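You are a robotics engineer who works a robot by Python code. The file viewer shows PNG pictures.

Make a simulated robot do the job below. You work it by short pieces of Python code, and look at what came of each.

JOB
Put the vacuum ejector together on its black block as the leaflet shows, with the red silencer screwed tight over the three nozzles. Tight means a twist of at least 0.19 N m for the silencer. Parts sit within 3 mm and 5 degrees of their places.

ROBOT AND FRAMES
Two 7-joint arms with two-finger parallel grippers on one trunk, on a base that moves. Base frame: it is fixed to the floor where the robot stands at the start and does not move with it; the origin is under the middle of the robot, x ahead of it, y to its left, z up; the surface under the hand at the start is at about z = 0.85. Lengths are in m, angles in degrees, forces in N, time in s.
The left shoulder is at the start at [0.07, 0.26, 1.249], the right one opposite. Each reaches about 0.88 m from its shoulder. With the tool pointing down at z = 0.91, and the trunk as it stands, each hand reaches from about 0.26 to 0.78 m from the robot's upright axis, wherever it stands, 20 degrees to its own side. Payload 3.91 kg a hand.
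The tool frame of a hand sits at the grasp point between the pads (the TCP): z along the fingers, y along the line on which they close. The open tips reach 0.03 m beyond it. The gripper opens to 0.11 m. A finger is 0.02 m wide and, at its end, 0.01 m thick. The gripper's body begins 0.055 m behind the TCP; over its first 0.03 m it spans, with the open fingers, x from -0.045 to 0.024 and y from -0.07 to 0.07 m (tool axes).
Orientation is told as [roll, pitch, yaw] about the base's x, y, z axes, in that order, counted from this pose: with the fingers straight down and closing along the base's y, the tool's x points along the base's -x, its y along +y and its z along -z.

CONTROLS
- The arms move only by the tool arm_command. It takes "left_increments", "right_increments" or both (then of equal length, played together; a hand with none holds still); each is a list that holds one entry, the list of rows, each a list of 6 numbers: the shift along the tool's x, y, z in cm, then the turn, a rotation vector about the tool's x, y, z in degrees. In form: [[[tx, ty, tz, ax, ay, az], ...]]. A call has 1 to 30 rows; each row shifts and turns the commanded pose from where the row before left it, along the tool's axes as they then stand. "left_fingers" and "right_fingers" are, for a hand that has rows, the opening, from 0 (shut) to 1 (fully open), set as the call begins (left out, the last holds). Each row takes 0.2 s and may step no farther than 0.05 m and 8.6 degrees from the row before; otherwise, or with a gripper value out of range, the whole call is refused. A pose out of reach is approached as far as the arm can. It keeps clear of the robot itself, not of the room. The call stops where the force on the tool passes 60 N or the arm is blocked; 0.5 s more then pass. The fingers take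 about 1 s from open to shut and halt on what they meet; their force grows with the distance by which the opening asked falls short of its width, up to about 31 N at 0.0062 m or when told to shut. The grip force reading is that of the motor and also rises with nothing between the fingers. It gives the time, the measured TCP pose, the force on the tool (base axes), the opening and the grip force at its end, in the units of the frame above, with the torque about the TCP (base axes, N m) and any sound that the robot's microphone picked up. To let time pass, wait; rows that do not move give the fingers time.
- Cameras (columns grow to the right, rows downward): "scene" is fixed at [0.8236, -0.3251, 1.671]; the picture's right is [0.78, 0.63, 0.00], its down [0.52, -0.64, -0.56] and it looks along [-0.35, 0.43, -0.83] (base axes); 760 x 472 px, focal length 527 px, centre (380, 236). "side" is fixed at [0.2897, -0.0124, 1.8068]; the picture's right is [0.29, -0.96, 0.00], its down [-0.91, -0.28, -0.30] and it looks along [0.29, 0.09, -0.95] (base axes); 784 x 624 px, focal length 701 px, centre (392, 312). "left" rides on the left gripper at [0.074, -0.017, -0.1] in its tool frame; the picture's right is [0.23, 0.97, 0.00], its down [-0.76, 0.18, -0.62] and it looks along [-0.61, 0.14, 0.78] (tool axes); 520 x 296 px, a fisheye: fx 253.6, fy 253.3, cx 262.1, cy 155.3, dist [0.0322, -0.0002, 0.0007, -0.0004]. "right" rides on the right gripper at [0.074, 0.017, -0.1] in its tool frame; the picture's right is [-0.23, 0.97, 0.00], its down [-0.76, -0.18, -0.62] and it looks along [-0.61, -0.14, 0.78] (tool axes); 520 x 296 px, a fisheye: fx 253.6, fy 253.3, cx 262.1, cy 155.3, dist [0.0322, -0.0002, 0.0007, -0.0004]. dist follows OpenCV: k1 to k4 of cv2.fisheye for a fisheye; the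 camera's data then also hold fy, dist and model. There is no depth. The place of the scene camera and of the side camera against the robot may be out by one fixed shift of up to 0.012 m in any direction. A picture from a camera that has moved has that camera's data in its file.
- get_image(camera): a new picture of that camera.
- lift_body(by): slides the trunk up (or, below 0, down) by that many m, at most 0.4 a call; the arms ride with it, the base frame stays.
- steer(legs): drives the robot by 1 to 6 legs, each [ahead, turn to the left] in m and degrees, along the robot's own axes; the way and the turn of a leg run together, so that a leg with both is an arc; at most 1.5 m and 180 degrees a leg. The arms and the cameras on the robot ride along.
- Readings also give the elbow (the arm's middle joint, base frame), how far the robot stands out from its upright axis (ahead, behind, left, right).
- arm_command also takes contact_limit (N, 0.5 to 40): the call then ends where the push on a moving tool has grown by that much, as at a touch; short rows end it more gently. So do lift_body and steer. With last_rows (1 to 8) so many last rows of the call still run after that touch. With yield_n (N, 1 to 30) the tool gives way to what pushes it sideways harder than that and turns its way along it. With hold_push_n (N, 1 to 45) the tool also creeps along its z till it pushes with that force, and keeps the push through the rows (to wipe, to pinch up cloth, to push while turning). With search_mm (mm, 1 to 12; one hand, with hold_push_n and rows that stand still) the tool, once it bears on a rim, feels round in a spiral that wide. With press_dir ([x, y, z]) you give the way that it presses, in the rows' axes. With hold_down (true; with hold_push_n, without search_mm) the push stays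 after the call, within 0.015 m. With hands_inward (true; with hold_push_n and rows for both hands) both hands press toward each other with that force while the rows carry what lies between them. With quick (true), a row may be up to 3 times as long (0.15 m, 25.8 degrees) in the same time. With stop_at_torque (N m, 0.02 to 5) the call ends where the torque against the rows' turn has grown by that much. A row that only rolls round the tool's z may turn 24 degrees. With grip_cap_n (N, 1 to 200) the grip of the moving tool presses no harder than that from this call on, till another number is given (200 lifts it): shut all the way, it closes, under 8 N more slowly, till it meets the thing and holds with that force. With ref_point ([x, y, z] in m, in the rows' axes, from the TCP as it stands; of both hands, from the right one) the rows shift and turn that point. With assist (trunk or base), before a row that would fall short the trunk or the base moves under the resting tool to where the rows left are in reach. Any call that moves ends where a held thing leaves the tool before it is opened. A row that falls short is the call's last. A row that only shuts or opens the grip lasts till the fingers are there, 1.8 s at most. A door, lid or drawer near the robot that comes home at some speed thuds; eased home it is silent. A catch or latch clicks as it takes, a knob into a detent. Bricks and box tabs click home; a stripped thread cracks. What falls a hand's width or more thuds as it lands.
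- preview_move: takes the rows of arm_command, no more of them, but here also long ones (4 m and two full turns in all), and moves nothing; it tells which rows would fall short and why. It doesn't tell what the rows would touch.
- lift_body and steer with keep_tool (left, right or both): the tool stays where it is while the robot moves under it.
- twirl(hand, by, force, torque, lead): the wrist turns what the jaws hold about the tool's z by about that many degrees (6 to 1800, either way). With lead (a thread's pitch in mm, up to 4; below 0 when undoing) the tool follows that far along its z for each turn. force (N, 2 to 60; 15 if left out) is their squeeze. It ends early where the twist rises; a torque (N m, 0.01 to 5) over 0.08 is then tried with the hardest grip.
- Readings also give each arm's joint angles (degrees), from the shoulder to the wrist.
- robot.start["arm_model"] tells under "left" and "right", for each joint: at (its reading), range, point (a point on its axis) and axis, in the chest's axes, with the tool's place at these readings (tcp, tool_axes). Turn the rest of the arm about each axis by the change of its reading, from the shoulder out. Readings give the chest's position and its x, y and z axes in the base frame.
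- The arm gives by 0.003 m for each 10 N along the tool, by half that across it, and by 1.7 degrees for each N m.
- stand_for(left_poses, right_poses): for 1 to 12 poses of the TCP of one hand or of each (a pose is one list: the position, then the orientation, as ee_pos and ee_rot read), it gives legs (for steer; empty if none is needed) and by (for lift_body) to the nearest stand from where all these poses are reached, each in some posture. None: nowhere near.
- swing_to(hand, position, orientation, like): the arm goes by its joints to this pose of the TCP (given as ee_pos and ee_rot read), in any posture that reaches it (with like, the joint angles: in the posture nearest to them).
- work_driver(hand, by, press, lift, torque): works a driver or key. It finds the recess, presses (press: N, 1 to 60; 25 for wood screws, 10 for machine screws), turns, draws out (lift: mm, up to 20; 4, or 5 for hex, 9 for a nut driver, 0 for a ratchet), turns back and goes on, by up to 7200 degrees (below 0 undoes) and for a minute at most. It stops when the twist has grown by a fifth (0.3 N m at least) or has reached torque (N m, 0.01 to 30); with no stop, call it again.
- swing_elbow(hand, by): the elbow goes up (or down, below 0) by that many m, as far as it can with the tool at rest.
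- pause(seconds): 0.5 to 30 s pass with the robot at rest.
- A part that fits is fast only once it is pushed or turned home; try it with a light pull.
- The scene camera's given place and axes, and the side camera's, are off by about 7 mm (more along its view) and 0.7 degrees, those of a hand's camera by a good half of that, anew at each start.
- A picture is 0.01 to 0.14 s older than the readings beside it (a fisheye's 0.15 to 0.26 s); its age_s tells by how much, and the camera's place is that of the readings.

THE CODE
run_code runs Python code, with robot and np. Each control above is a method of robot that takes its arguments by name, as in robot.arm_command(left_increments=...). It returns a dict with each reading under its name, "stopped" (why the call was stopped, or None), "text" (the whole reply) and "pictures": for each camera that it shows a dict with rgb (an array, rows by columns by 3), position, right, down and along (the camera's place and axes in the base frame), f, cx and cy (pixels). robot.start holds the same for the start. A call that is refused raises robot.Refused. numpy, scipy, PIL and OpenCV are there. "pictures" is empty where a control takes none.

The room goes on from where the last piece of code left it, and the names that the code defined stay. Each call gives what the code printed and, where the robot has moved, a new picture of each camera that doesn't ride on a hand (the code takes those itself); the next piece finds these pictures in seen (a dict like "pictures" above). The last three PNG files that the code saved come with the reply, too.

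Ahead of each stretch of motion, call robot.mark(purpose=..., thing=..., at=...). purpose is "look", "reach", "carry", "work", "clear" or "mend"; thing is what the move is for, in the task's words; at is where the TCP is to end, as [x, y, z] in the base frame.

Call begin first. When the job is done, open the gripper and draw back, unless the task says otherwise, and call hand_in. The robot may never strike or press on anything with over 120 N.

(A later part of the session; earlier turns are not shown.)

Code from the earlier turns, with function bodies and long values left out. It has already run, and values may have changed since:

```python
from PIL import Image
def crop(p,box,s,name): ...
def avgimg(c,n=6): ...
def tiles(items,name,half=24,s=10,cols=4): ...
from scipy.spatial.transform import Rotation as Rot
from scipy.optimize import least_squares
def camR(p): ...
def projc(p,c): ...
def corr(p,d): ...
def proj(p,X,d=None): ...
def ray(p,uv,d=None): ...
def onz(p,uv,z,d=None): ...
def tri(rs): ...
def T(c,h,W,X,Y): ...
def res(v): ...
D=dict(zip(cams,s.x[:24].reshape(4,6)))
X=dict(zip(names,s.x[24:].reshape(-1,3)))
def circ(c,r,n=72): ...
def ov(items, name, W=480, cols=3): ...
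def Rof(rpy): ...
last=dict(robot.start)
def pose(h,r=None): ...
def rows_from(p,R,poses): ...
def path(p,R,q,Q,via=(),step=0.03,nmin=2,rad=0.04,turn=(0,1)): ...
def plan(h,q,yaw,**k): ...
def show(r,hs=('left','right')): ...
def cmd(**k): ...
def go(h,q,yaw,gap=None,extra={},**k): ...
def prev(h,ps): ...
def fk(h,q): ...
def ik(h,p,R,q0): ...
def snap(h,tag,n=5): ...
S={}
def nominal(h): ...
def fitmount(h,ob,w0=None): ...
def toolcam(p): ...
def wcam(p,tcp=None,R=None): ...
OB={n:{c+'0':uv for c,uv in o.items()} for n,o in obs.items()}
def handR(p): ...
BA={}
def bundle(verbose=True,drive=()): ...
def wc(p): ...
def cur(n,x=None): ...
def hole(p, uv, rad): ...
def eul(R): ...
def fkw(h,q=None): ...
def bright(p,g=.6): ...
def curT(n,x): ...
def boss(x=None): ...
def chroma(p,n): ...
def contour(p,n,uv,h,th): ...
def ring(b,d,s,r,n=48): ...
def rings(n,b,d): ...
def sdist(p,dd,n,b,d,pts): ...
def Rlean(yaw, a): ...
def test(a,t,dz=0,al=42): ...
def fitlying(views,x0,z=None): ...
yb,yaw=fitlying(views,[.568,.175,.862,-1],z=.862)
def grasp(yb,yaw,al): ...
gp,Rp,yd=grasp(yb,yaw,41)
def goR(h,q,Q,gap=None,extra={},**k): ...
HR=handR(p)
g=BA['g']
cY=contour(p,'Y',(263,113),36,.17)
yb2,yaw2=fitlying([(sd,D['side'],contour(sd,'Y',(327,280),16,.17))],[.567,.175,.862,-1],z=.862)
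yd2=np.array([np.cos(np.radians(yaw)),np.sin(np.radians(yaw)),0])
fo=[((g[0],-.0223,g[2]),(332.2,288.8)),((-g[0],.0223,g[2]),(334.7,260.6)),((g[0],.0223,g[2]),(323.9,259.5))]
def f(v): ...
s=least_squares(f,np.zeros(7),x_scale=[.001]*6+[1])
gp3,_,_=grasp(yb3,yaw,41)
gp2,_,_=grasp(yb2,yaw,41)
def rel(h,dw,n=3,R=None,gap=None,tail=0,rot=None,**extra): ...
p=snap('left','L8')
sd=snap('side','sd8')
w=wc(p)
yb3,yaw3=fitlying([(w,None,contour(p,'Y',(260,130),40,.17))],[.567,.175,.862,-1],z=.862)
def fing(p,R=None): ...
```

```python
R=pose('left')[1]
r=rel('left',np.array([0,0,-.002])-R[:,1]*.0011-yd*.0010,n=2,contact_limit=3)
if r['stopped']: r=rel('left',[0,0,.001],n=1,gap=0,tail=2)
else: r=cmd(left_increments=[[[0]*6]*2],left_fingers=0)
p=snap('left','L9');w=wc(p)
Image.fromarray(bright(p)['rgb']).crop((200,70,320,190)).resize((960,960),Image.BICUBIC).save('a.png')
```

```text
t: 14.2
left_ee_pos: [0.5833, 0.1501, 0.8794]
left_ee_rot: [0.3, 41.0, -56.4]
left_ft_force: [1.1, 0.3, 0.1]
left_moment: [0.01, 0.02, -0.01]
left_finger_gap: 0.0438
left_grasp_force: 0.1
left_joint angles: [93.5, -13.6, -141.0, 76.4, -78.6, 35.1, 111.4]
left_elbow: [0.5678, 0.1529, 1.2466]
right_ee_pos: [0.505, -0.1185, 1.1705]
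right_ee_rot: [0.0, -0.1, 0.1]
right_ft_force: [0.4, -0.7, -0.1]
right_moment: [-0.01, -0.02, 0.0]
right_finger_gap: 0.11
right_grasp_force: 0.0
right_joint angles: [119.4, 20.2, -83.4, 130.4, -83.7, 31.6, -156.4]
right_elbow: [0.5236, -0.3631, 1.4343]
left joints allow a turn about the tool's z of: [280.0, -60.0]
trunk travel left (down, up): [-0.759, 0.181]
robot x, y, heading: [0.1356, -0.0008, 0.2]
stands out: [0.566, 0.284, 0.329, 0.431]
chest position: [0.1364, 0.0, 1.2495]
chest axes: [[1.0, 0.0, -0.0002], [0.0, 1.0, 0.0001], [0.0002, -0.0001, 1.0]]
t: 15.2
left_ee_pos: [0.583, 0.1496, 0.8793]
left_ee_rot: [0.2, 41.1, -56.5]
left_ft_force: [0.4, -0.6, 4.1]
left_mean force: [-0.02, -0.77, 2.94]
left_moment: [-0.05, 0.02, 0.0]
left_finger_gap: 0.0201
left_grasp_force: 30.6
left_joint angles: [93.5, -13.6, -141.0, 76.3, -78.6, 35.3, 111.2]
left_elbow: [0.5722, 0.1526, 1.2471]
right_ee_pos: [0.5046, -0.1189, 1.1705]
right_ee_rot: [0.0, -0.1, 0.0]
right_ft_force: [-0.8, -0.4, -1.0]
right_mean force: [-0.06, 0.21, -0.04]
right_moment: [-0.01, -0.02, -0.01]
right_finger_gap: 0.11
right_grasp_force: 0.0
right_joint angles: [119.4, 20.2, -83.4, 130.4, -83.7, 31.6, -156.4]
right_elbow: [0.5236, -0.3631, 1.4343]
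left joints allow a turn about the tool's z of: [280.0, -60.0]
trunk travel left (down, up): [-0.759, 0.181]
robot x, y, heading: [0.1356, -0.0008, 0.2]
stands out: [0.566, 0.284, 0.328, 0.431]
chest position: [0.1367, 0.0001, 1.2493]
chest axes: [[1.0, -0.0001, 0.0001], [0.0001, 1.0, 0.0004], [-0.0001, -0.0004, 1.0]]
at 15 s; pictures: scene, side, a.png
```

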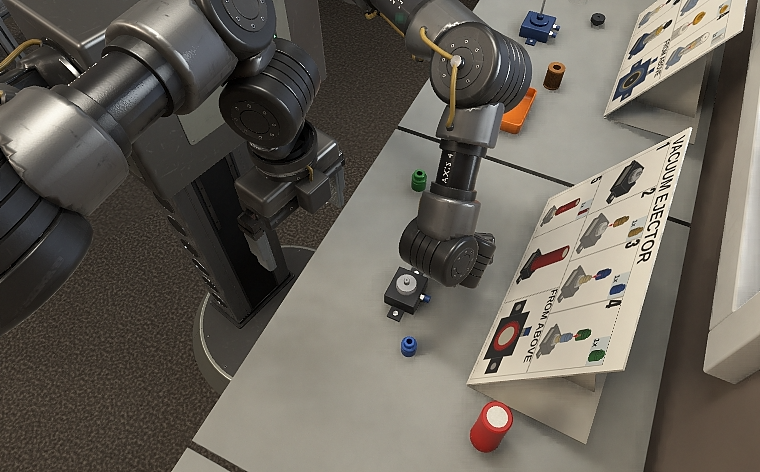

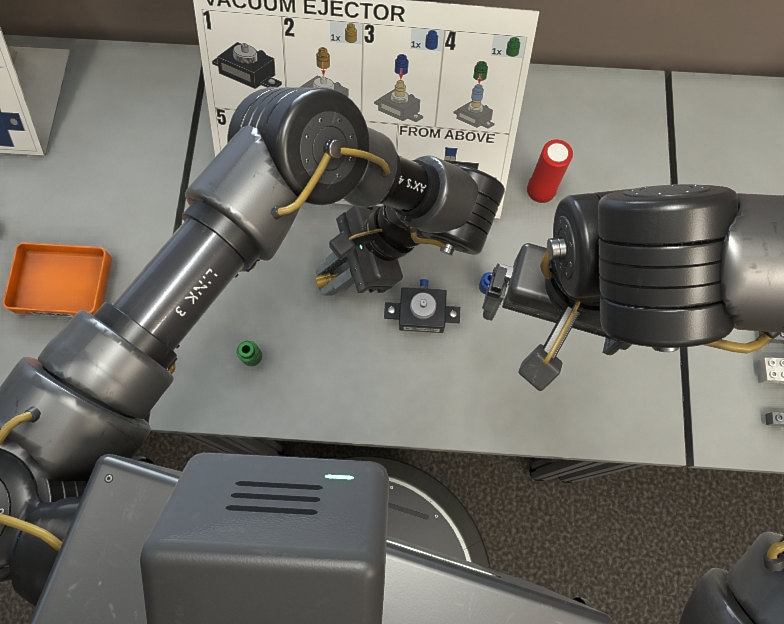

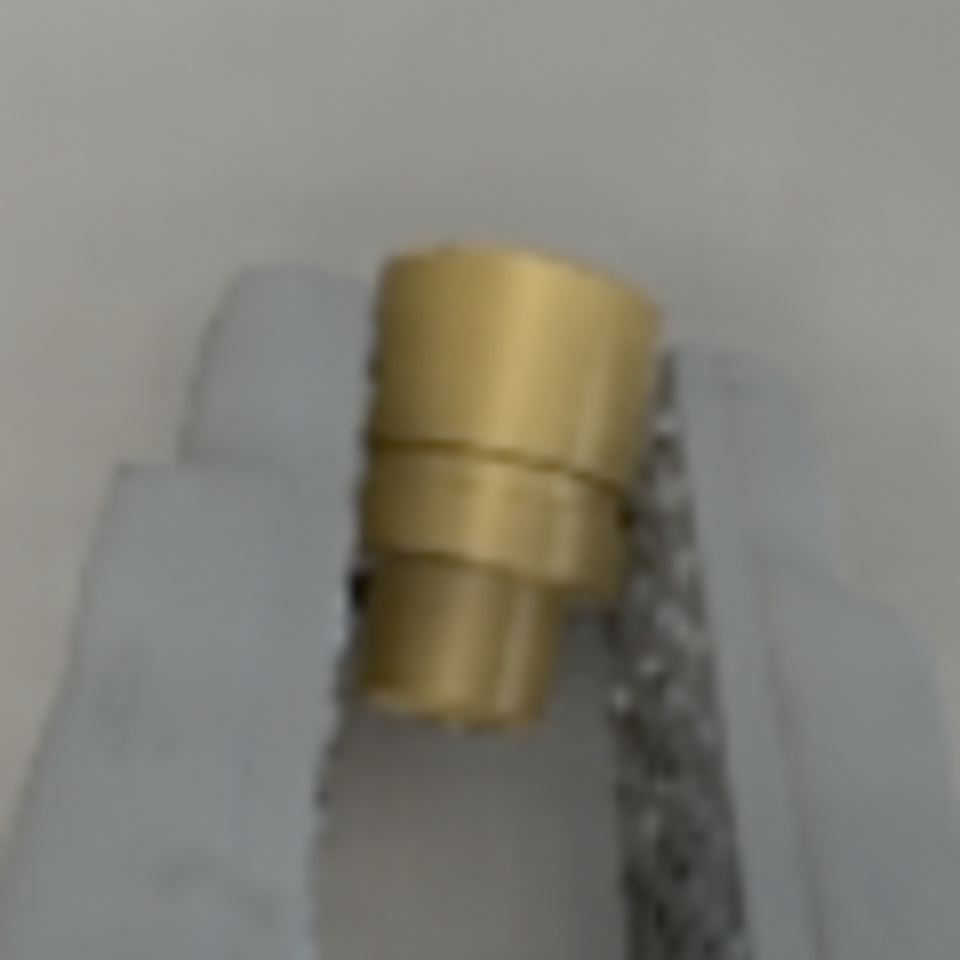

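```python
robot.mark(purpose='mend',thing='yellow nozzle',at=[.583,.148,.90])
r=rel('left',[-.001,0,.02],n=3)
p=snap('left','L10')
Image.fromarray(np.hstack([bright(S[t])['rgb'][80:180,215:305] for t in('L9','L10')])).resize((1440,800),Image.BICUBIC).save('a.png')
for t in('L9','L10'):
    c=contour(S[t],'Y',(260,130),40,.17);print(c.mean(0),c.min(0),c.max(0))
```

```text
t: 16.3
left_ee_pos: [0.5809, 0.152, 0.8988]
left_ee_rot: [0.2, 41.1, -56.4]
left_ft_force: [-0.1, 0.4, -1.0]
left_moment: [-0.02, -0.01, 0.01]
left_finger_gap: 0.0201
left_grasp_force: 30.7
left_joint angles: [96.0, -12.5, -139.2, 79.2, -79.7, 35.6, 111.9]
left_elbow: [0.5746, 0.1587, 1.2635]
right_ee_pos: [0.505, -0.1182, 1.1705]
right_ee_rot: [0.0, -0.1, 0.1]
right_ft_force: [0.3, 0.1, -0.2]
right_moment: [-0.04, -0.01, 0.01]
right_finger_gap: 0.11
right_grasp_force: 0.0
right_joint angles: [119.4, 20.2, -83.4, 130.4, -83.7, 31.6, -156.4]
right_elbow: [0.5236, -0.3631, 1.4343]
left joints allow a turn about the tool's z of: [280.0, -60.0]
trunk travel left (down, up): [-0.759, 0.181]
robot x, y, heading: [0.1356, -0.0008, 0.2]
stands out: [0.565, 0.284, 0.328, 0.43]
chest position: [0.137, 0.0001, 1.2496]
chest axes: [[1.0, 0.0, -0.0003], [0.0, 1.0, -0.0001], [0.0003, 0.0001, 1.0]]
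[261.14247312 129.98655914] [243.91666667 100.41666667] [281.25 160.75]
[261.33974359 129.65620783] [244.58333333 100.41666667] [281.25 160.25]
at 16 s; pictures: scene, side, a.png
```

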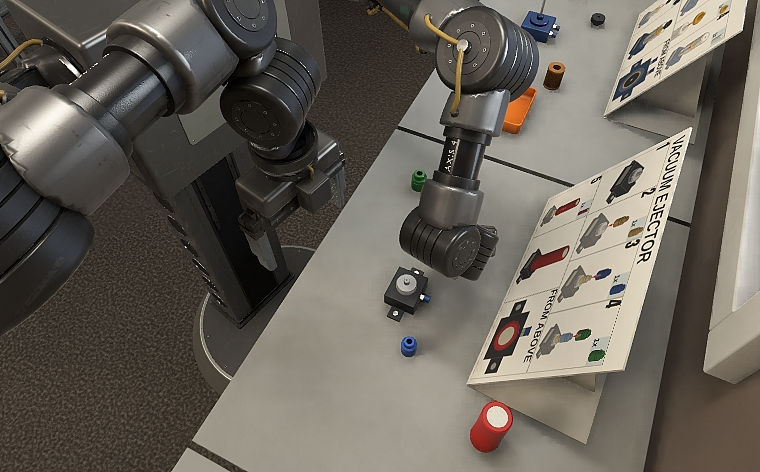

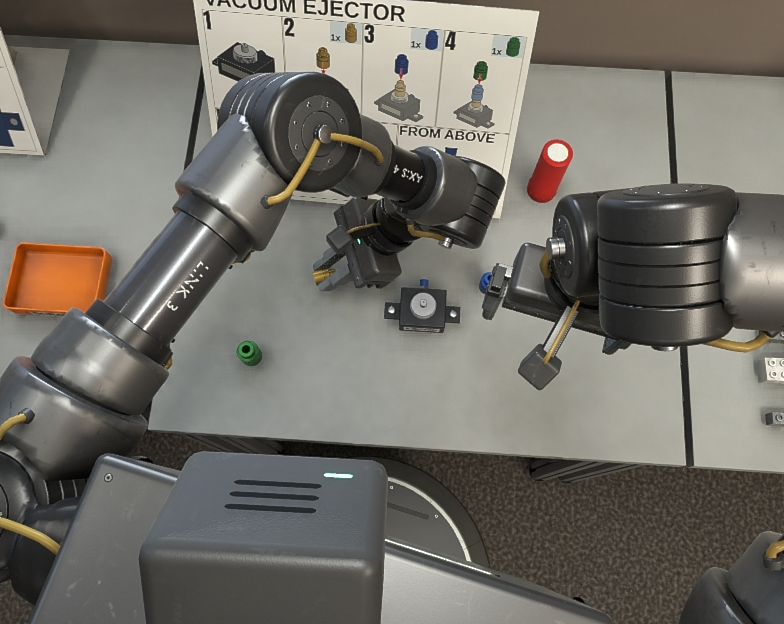

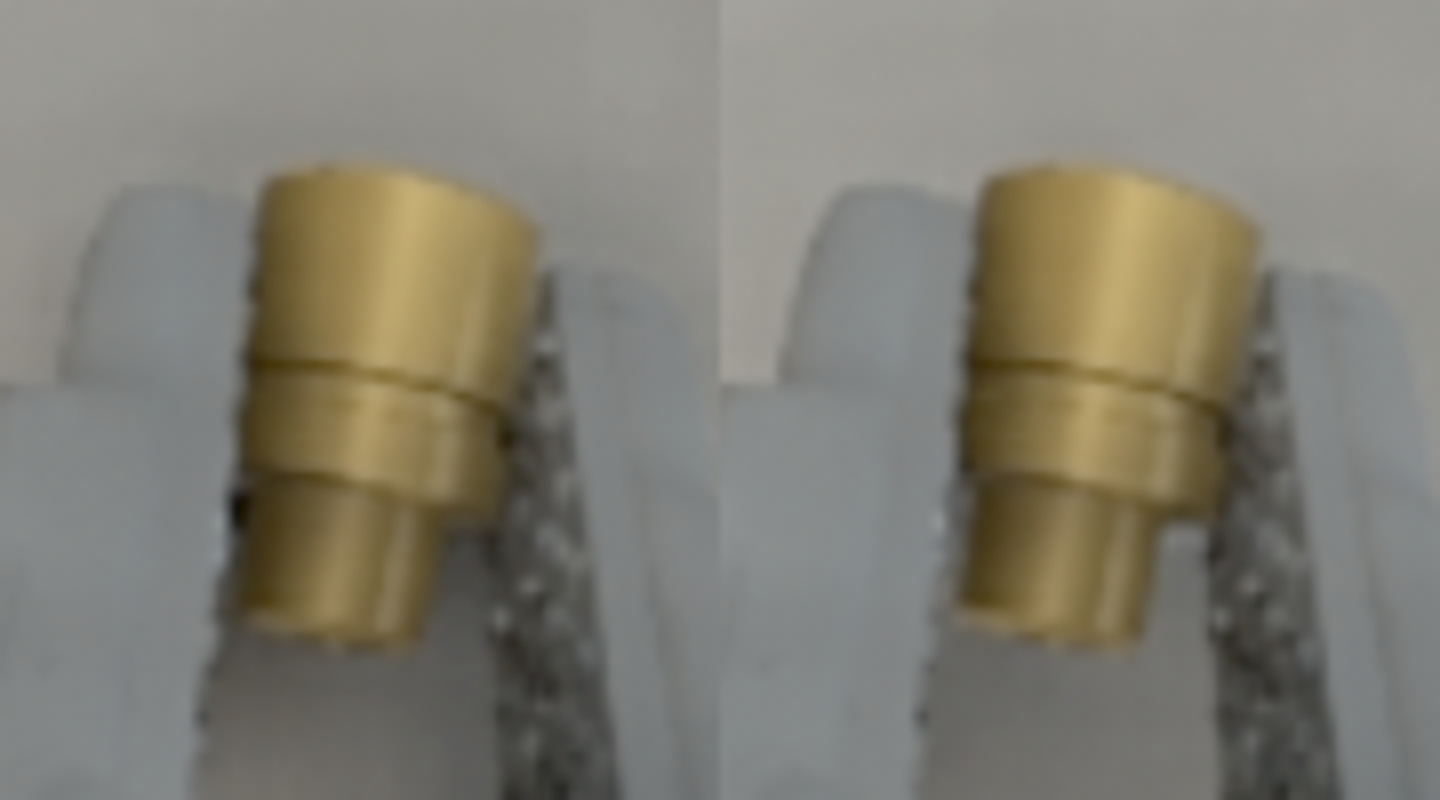

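```python
from scipy.ndimage import map_coordinates
def groove(p,u0,u1,v0,v1):
    g=p['rgb'].astype(float).sum(2);o=[]
    for u in range(u0,u1+1):
        vc=v0+(v1-v0)*(u-u0)/(u1-u0)-1;vs=np.arange(vc-2.2,vc+2.2,.05)
        val=map_coordinates(g,[vs,np.full_like(vs,u)],order=3);o.append((u,vs[val.argmin()]))
    return np.array(o)
for t,a in [('L8',(245,273,123.3,128)),('L9',(248,276,124.6,130)),('L10',(248,276,124.6,130))]:
    o=groove(S[t],*a);c=np.polyfit(o[:,0]-o[:,0].mean(),o[:,1],2);print(t,c,'angle',np.degrees(np.arcsin(c[0]*2*18/1.2)))
p=S['L10'];tc=toolcam(p);c=contour(p,'Y',(260,130),40,.2)
c=c[(c[:,0]>249.5-(c[:,1]-103)*.06)]
def f(v):
    d=np.array([-np.cos(v[3]),0,-np.sin(v[3])]);return np.r_[sdist(tc,None,'Y',v[:3],d,c)-v[4],(v[1]-.0002)/.0001,(v[3]-np.radians(41))/.01,(v[2]-.0335)/.0005]
s=least_squares(f,[.008,0,.033,np.radians(41),-.3],x_scale=[.001]*3+[.02,1],loss='soft_l1',f_scale=.5);print(s.x.round(4),np.degrees(s.x[3]))
bT=s.x[:3];dT=np.array([-np.cos(s.x[3]),0,-np.sin(s.x[3])])
ov([(bright(tc),None,(262,130),38,rings('Y',bT,dT)),(bright(S['L8']),None,(260,128),38,[])],'a.png',W=760)
Rq=Rlean(-57,41-90)
hov=X['pin']+[0,0,.012]-Rq@bT
p0,R=pose('left');ps=path(p0,R,hov,Rq,via=[(p0[0]-.005,p0[1]-.005,.945),(hov[0],hov[1]+.03,.955)],nmin=18)
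for q,Q in ps: print((q+Q@bT).round(3),eul(Q),'cam',(q+Q@[.1,-.017,-.1]).round(3))
print(robot.preview_move(left_increments=[rows_from(p0,R,ps)])['text'])
```

```text
L8 [7.93032823e-03 1.74950739e-01 1.23837980e+02] angle 13.763210603681573
L9 [7.63458517e-03 1.99458128e-01 1.26396614e+02] angle 13.24041521597631
L10 [7.52070201e-03 1.96945813e-01 1.26409758e+02] angle 13.039401428099236
[ 8.600e-03  3.000e-04  3.340e-02  7.238e-01 -1.283e-01] 41.46893719594121
[0.566 0.175 0.882] [  0.18  38.83 -56.43] cam [0.558 0.155 1.043]
[0.566 0.173 0.886] [  0.15  35.59 -56.46] cam [0.553 0.161 1.048]
[0.566 0.171 0.891] [  0.12  31.51 -56.5 ] cam [0.547 0.168 1.053]
[0.566 0.168 0.897] [  0.09  26.7  -56.54] cam [0.539 0.177 1.057]
[0.566 0.163 0.904] [  0.06  21.29 -56.58] cam [0.531 0.184 1.061]
[0.566 0.154 0.909] [ 3.000e-02  1.541e+01 -5.662e+01] cam [0.522 0.189 1.062]
[0.565 0.142 0.913] [ 1.000e-02  9.150e+00 -5.666e+01] cam [0.513 0.191 1.059]
[0.565 0.129 0.915] [-1.00e-02  2.66e+00 -5.67e+01] cam [0.504 0.191 1.052]
[0.565 0.115 0.916] [-2.000e-02 -3.950e+00 -5.673e+01] cam [0.496 0.189 1.042]
[0.565 0.101 0.916] [-3.000e-02 -1.056e+01 -5.677e+01] cam [0.488 0.187 1.031]
[0.565 0.086 0.917] [-4.000e-02 -1.705e+01 -5.680e+01] cam [0.481 0.183 1.018]
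[0.565 0.073 0.918] [-4.000e-02 -2.330e+01 -5.683e+01] cam [0.476 0.178 1.005]
[0.566 0.06  0.919] [-4.000e-02 -2.919e+01 -5.687e+01] cam [0.472 0.172 0.991]
[0.566 0.048 0.919] [-4.00e-02 -3.46e+01 -5.69e+01] cam [0.469 0.165 0.977]
[0.567 0.038 0.918] [-3.000e-02 -3.941e+01 -5.693e+01] cam [0.468 0.159 0.963]
[0.568 0.03  0.916] [-2.000e-02 -4.349e+01 -5.696e+01] cam [0.468 0.153 0.95 ]
[0.569 0.023 0.915] [-1.000e-02 -4.673e+01 -5.698e+01] cam [0.468 0.148 0.94 ]
[0.57  0.019 0.914] [ -0. -49. -57.] cam [0.468 0.144 0.933]
every row is in reach
at 16 s; pictures: scene, side, a.png
```

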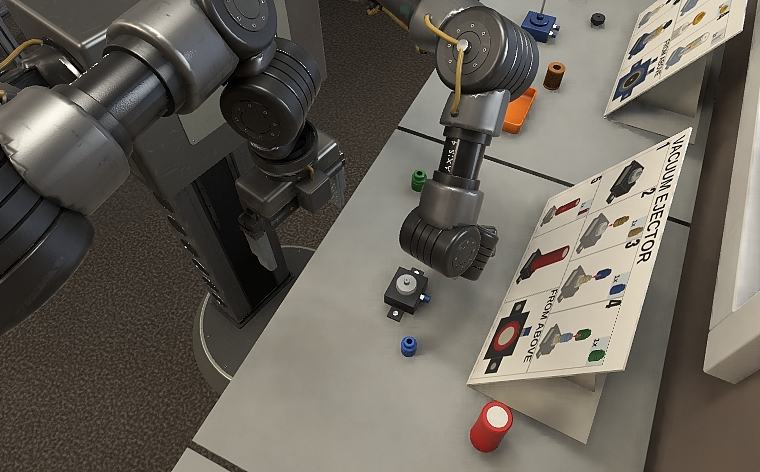

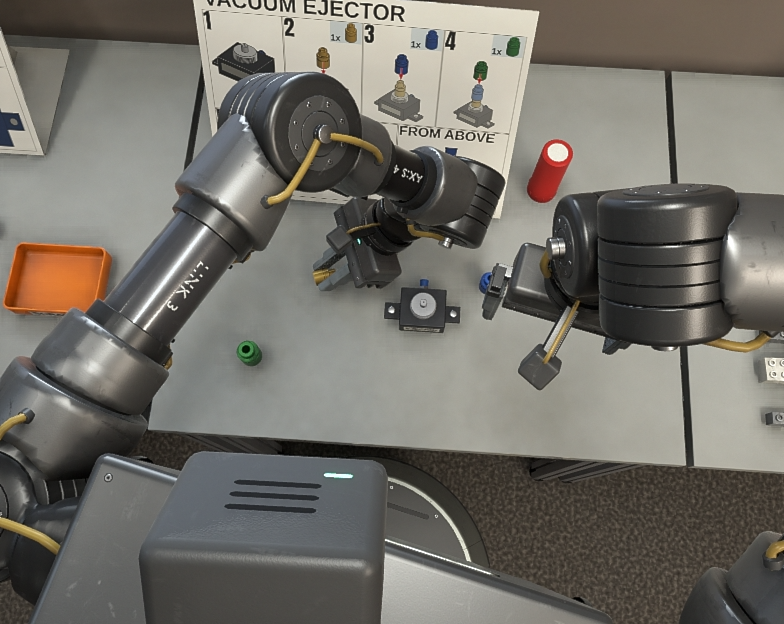

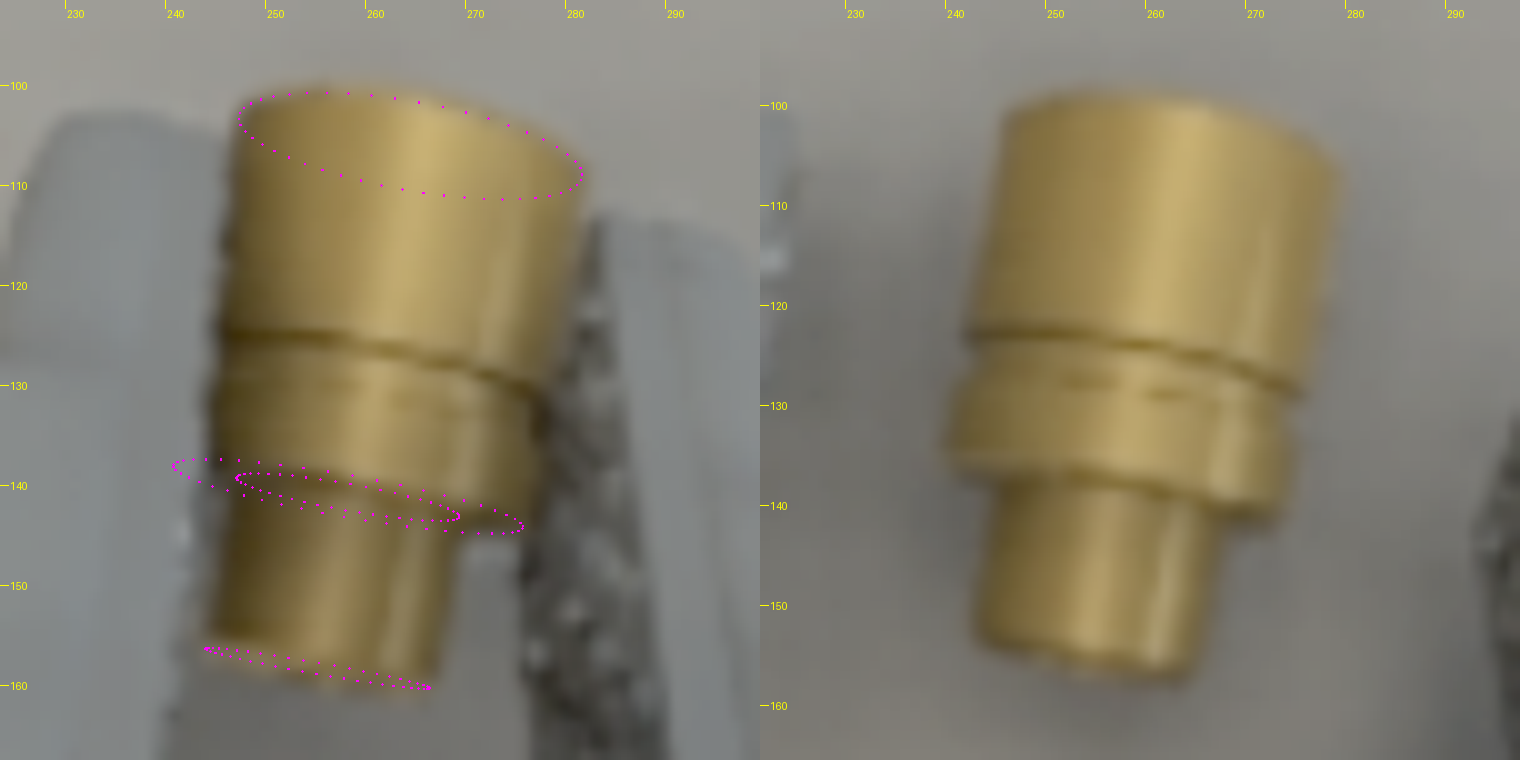

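```python
seat=X['pin']-[0,0,.0105]-Rq@bT
robot.mark(purpose='carry',thing='yellow nozzle',at=[float(v) for v in seat])
r=goR('left',hov,Rq,via=[(p0[0]-.005,p0[1]-.005,.948),(hov[0],hov[1]+.025,.958)],nmin=18)
p=snap('left','L11');sc=snap('scene','sc11');sd=snap('side','sd11');rr=snap('right','R11')
HR=handR(p);b=p['tcp']+HR@bT;d=HR@dT;print(b,d)
cs=boss()+rings('Y',b,d);m=X['pin']+[0,0,.012]
ov([(bright(wc(p)),None,proj(wc(p),m)[0],65,cs),(sc,D['scene'],proj(sc,m,D['scene'])[0],20,cs),(sd,D['side'],proj(sd,m,D['side'])[0],20,cs),(wc(rr),None,proj(wc(rr),m)[0],22,cs)],'a.png',W=720,cols=2)
```

```text
t: 20.4
left_ee_pos: [0.5599, 0.0353, 0.9424]
left_ee_rot: [-0.5, -49.1, -56.8]
left_ft_force: [-0.1, 0.0, -0.5]
left_moment: [0.03, 0.01, 0.02]
left_finger_gap: 0.0201
left_grasp_force: 31.3
left_joint angles: [77.8, 32.9, -109.8, 131.1, -20.3, -45.4, 95.4]
left_elbow: [0.5284, 0.44, 1.1694]
right_ee_pos: [0.5049, -0.118, 1.1706]
right_ee_rot: [0.0, -0.1, 0.0]
right_ft_force: [-0.4, 0.0, 0.0]
right_moment: [0.0, 0.01, 0.0]
right_finger_gap: 0.11
right_grasp_force: 0.0
right_joint angles: [119.3, 20.2, -83.5, 130.5, -83.6, 31.5, -156.3]
right_elbow: [0.5236, -0.3631, 1.4343]
left joints allow a turn about the tool's z of: [260.0, -70.0]
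trunk travel left (down, up): [-0.759, 0.181]
robot x, y, heading: [0.1356, -0.0008, 0.2]
stands out: [0.468, 0.284, 0.515, 0.43]
chest position: [0.1368, 0.0013, 1.2509]
chest axes: [[1.0, -0.0001, -0.0002], [0.0001, 1.0, -0.0003], [0.0002, 0.0003, 1.0]]
[0.57063593 0.01897188 0.91399083] [0.00101528 0.00935246 0.99995575]
at 20 s; pictures: scene, side, a.png
```

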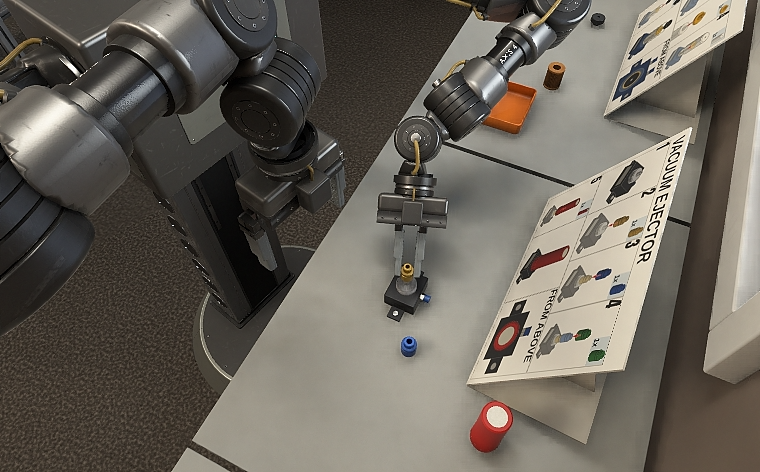

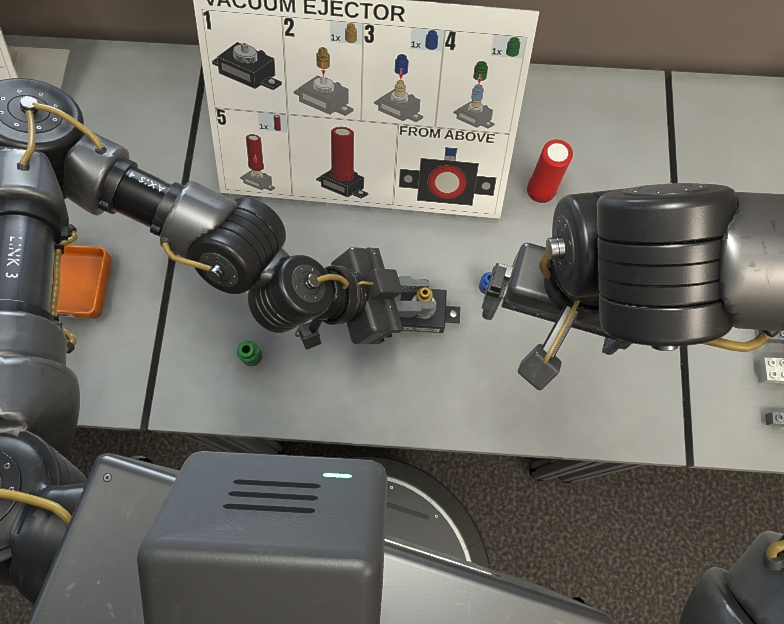

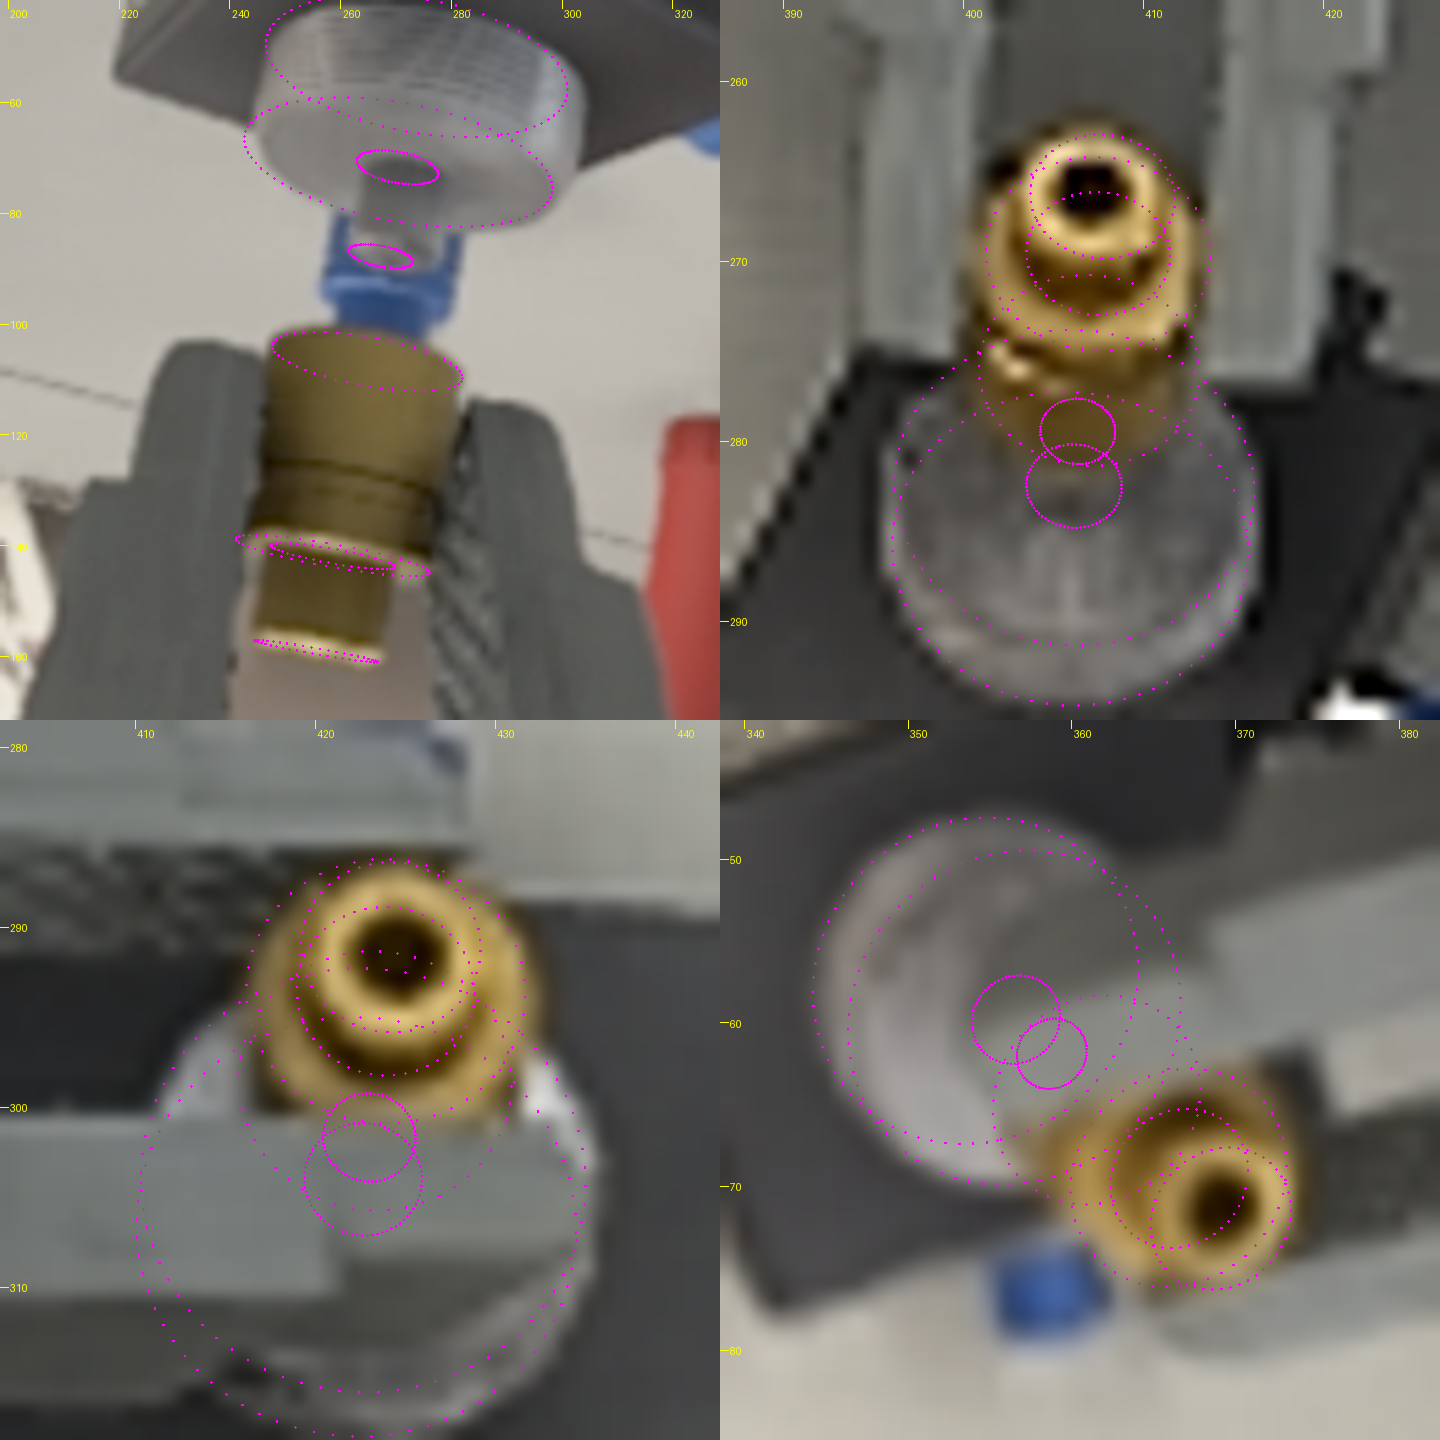

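```python
sc,sd,rr,p=S['sc11'],S['sd11'],S['R11'],S['L11']
u1=hole(sc,(407.2,265.9),3.4);u2=hole(sd,(424.5,291.6),4.5);u3=hole(rr,(369.3,71.3),3.8);print(u1,u2,u3)
top=tri([ray(sc,u1,D['scene']),ray(sd,u2,D['side'])]);pin2=tri([ray(sc,OB['pin']['scene0'],D['scene']),ray(sd,OB['pin']['side0'],D['side'])])
top3=tri([ray(sc,u1,D['scene']),ray(sd,u2,D['side']),ray(wc(rr),u3)]);pin3=tri([ray(sc,OB['pin']['scene0'],D['scene']),ray(sd,OB['pin']['side0'],D['side']),ray(wc(S['R6']),(359.6,61.9))])
print(top.round(4),pin2.round(4),X['pin'].round(4),((top-pin2)*1000).round(2),((top3-pin3)*1000).round(2))
HR=handR(p);print('lateral/along',(top-X['pin'])@HR[:,1],(top-X['pin'])@yd)
sh=HR[:,1]*.0016
ov([(bright(wc(p)),None,(272,76),42,boss(X['pin']+sh)+rings('Y',p['tcp']+BA['bias']['left']+HR@bT,HR@dT))],'a.png',W=1000)
print((X['pin']+sh-(p['tcp']+BA['bias']['left']+HR@bT))@HR[:,1])
```

```text
(np.float64(407.23), np.float64(266.15)) (np.float64(424.66), np.float64(291.66)) (np.float64(369.2), np.float64(71.39))
[0.5699 0.0186 0.9458] [0.57   0.0185 0.9026] [0.57   0.0187 0.9021] [-1.200e-01  4.000e-02  4.321e+01] [-0.15 -0.05 43.01]
lateral/along -0.0003961358400021381 7.033508859466727e-05
0.0012029558749314822
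at 20 s; pictures: a.png
```

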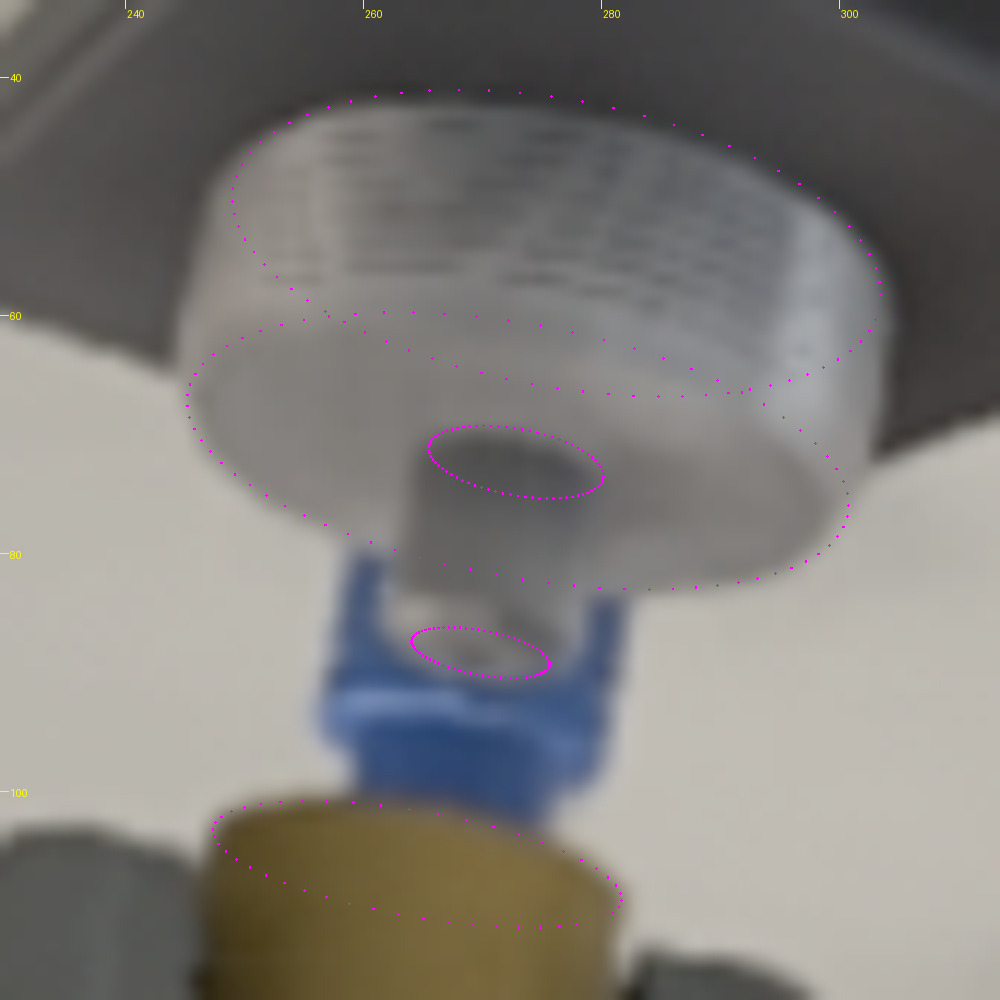

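```python
def cmd(**k):
    r=robot.arm_command(**k); last.update({a:b for a,b in r.items() if a!='pictures'})
    hs=[h for h in('left','right') if h+'_increments' in k];ot=[h for h in('left','right') if h not in hs]
    print('\n'.join(l for l in r['text'].split('\n') if not any(l.startswith(x) for x in ['trunk','robot x','stands','chest axes']+[o+'_' for o in ot]))); return r
robot.mark(purpose='carry',thing='yellow nozzle',at=[float(v) for v in seat])
HR=handR(S['L11'])
def wrow(R,dw): return list(map(float,R.T@np.array(dw)*100))+[0,0,0]
rows=[wrow(HR,HR[:,1]*.0003+[0,0,-.0045])]*2+[wrow(HR,[0,0,-.002])]*8
r=cmd(left_increments=[rows],contact_limit=5)
def lookY(tag):
    p=snap('left','L'+tag);sc=snap('scene','sc'+tag);sd=snap('side','sd'+tag)
    HR=handR(p);b=p['tcp']+HR@bT;d=HR@dT;t=b+d*.031
    u1=hole(sc,proj(sc,t,D['scene'])[0],3.4);u2=hole(sd,proj(sd,t,D['side'])[0],4.5)
    top=tri([ray(sc,u1,D['scene']),ray(sd,u2,D['side'])]);print('base by reading',b.round(4),'top-pin',((top-pin2)*1000).round(2))
    ov([(bright(toolcam(p)),None,(264,115),55,rings('Y',bT,dT)),(sc,D['scene'],(406,280),20,[])],'a.png',W=770,cols=2)
lookY('12')
```

```text
t: 23.1
left_ee_pos: [0.5598, 0.034, 0.9221]
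left_ee_rot: [-0.5, -49.4, -56.8]
left_ft_force: [-0.5, 0.1, 0.9]
left_moment: [0.02, -0.01, -0.03]
left_finger_gap: 0.0201
left_grasp_force: 30.5
left_joint angles: [73.0, 33.8, -109.1, 128.7, -16.2, -45.0, 88.3]
left_elbow: [0.5194, 0.446, 1.1446]
left joints allow a turn about the tool's z of: [260.0, -80.0]
chest position: [0.1366, 0.001, 1.2508]
stopped in row 10 (left hand): the force on the tool changed by as much as was asked; the commanded pose now lies on the row's line, as far along as the tool got
base by reading [0.5706 0.0175 0.8938] top-pin [ 0.22  0.11 21.55]
at 23 s; pictures: scene, side, a.png
```

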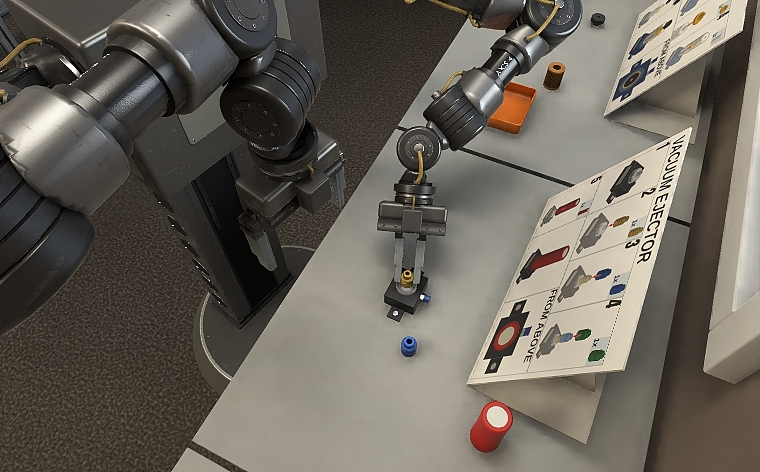

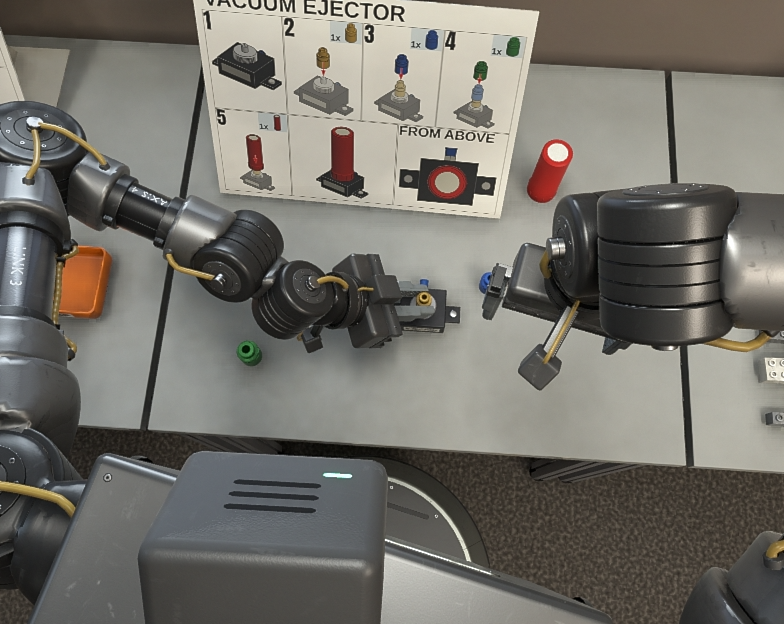

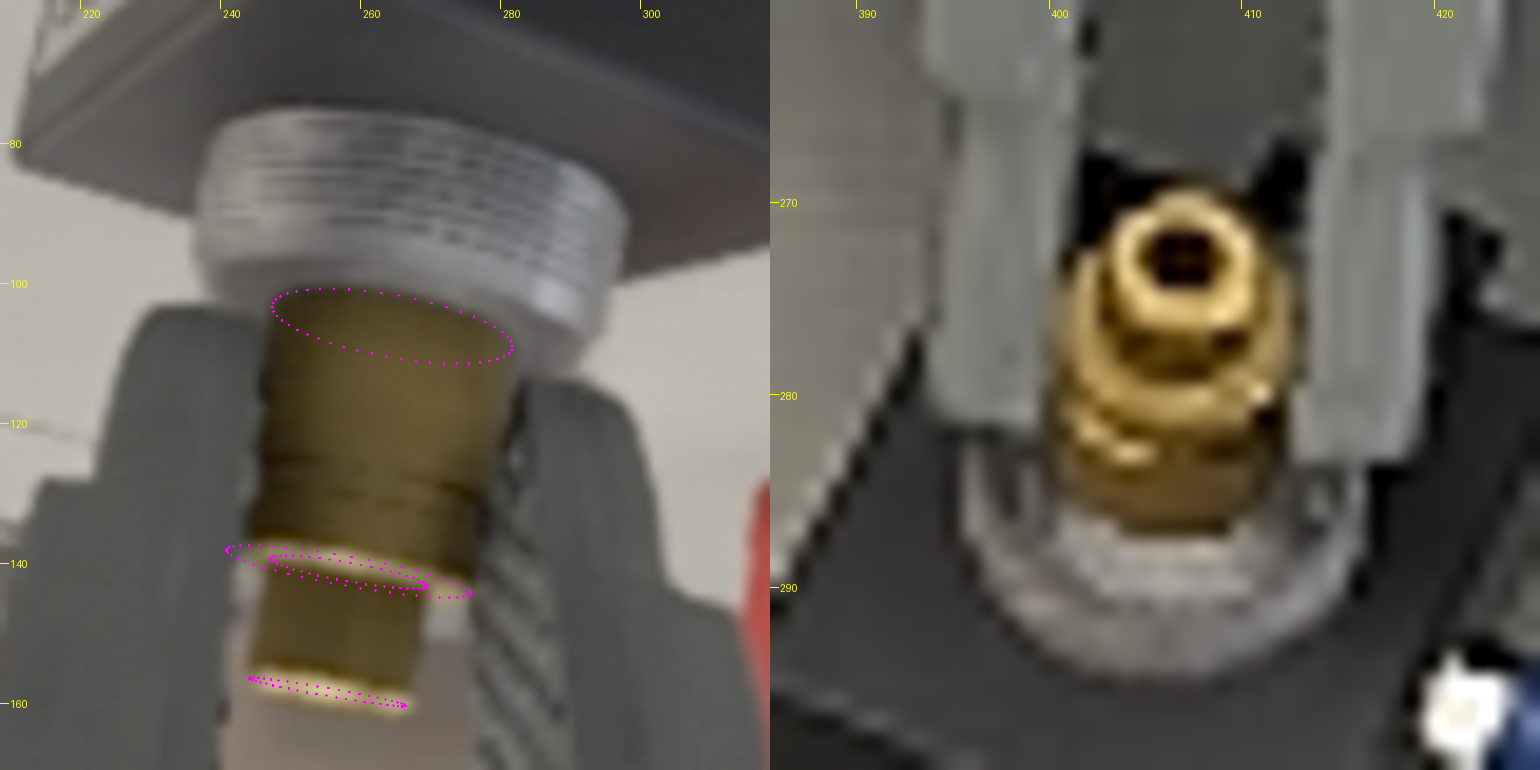

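```python
robot.mark(purpose='work',thing='yellow nozzle',at=[float(v) for v in seat])
HR=handR(S['L12']);dn=list(map(float,HR.T@[0,0,-1.]))
r=cmd(left_increments=[[[0]*6]*5],hold_push_n=15,press_dir=dn)
lookY('13')
```

```text
t: 24.2
left_ee_pos: [0.5596, 0.0341, 0.9218]
left_ee_rot: [-0.4, -49.8, -56.9]
left_ft_force: [-0.6, 1.0, 15.0]
left_mean force: [-0.23, 1.1, 10.97]
left_moment: [-0.12, -0.13, -0.01]
left_finger_gap: 0.0201
left_grasp_force: 30.6
left_joint angles: [72.1, 34.2, -108.8, 128.5, -14.9, -45.0, 86.5]
left_elbow: [0.5192, 0.4492, 1.1421]
left joints allow a turn about the tool's z of: [260.0, -80.0]
chest position: [0.1353, -0.0007, 1.2512]
base by reading [0.5707 0.0174 0.8937] top-pin [ 0.15  0.06 21.7 ]
at 24 s; pictures: scene, side, a.png
```

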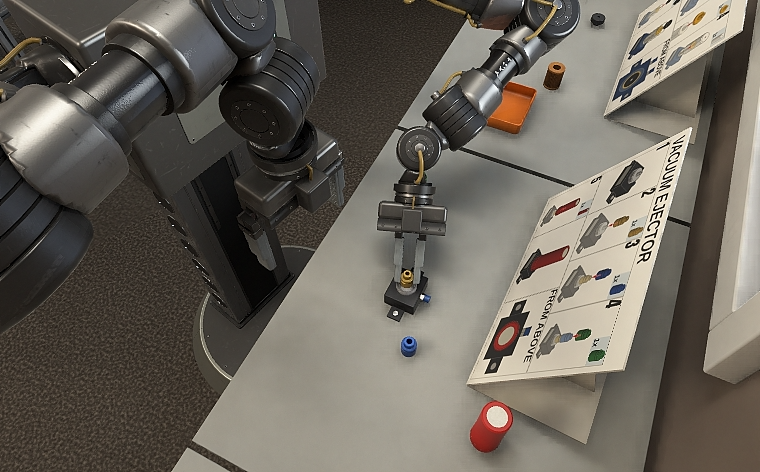

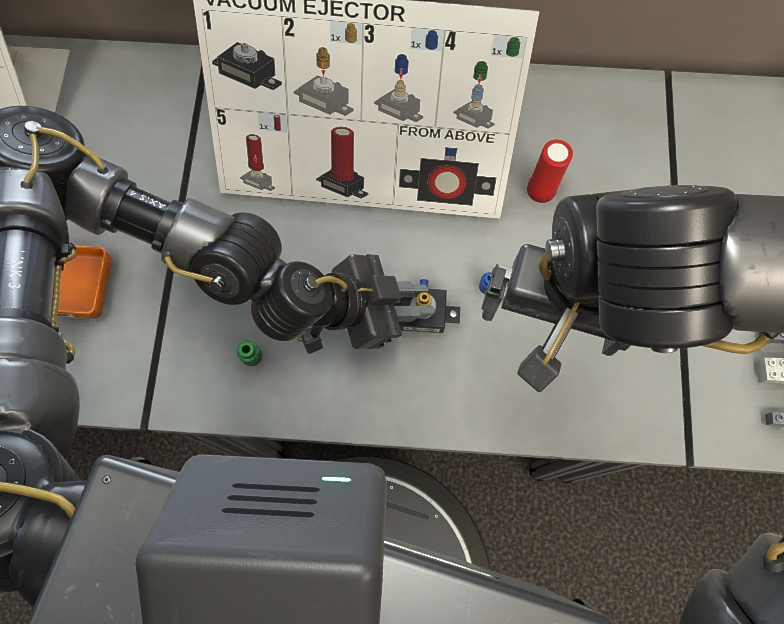

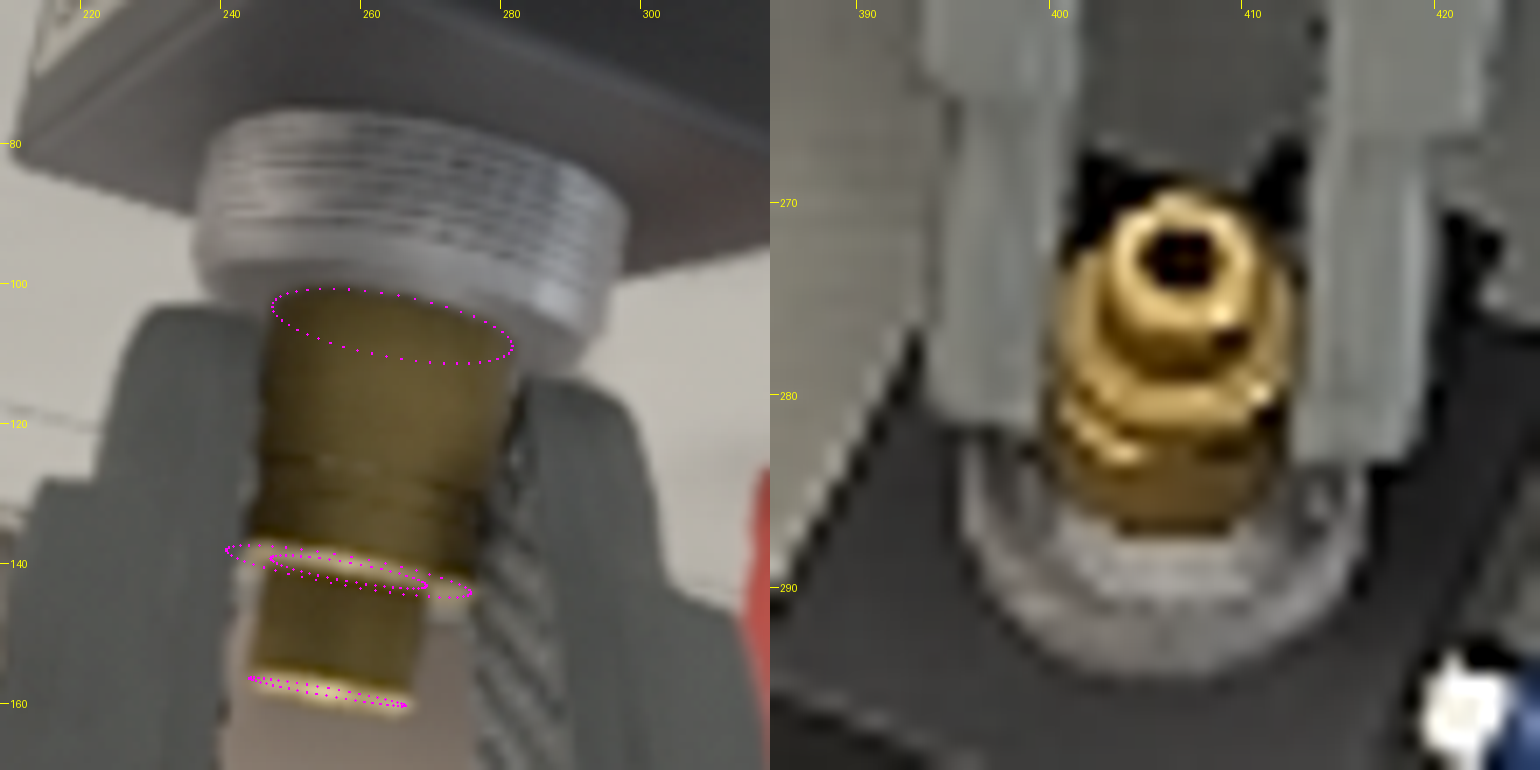

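```python
p=S['L13'];HR=handR(p);up=HR.T@[0,0,1.]
bs=[ring(bT,up,h,r,90) for h,r in[(0,.0168),(-.012,.0177)]]
ov([(bright(toolcam(p)),None,(266,100),38,rings('Y',bT,dT)+bs)],'b.png',W=900)
robot.mark(purpose='work',thing='yellow nozzle',at=[float(v) for v in seat])
r=cmd(left_increments=[[wrow(HR,[0,0,.0007])]*3+[[0]*6]*2])
lookY('14')
```

```text
t: 25.3
left_ee_pos: [0.5596, 0.034, 0.9219]
left_ee_rot: [-0.3, -49.7, -56.7]
left_ft_force: [0.2, -0.4, 10.2]
left_mean force: [0.82, -0.42, 10.51]
left_moment: [-0.14, -0.16, 0.0]
left_finger_gap: 0.0201
left_grasp_force: 31.1
left_joint angles: [72.2, 34.1, -108.8, 128.6, -15.3, -45.2, 86.9]
left_elbow: [0.5185, 0.4489, 1.1389]
left joints allow a turn about the tool's z of: [260.0, -80.0]
chest position: [0.1357, -0.0008, 1.2512]
base by reading [0.5707 0.0175 0.8938] top-pin [ 0.17 -0.13 21.73]
at 25 s; pictures: scene, side, b.png, a.png
```

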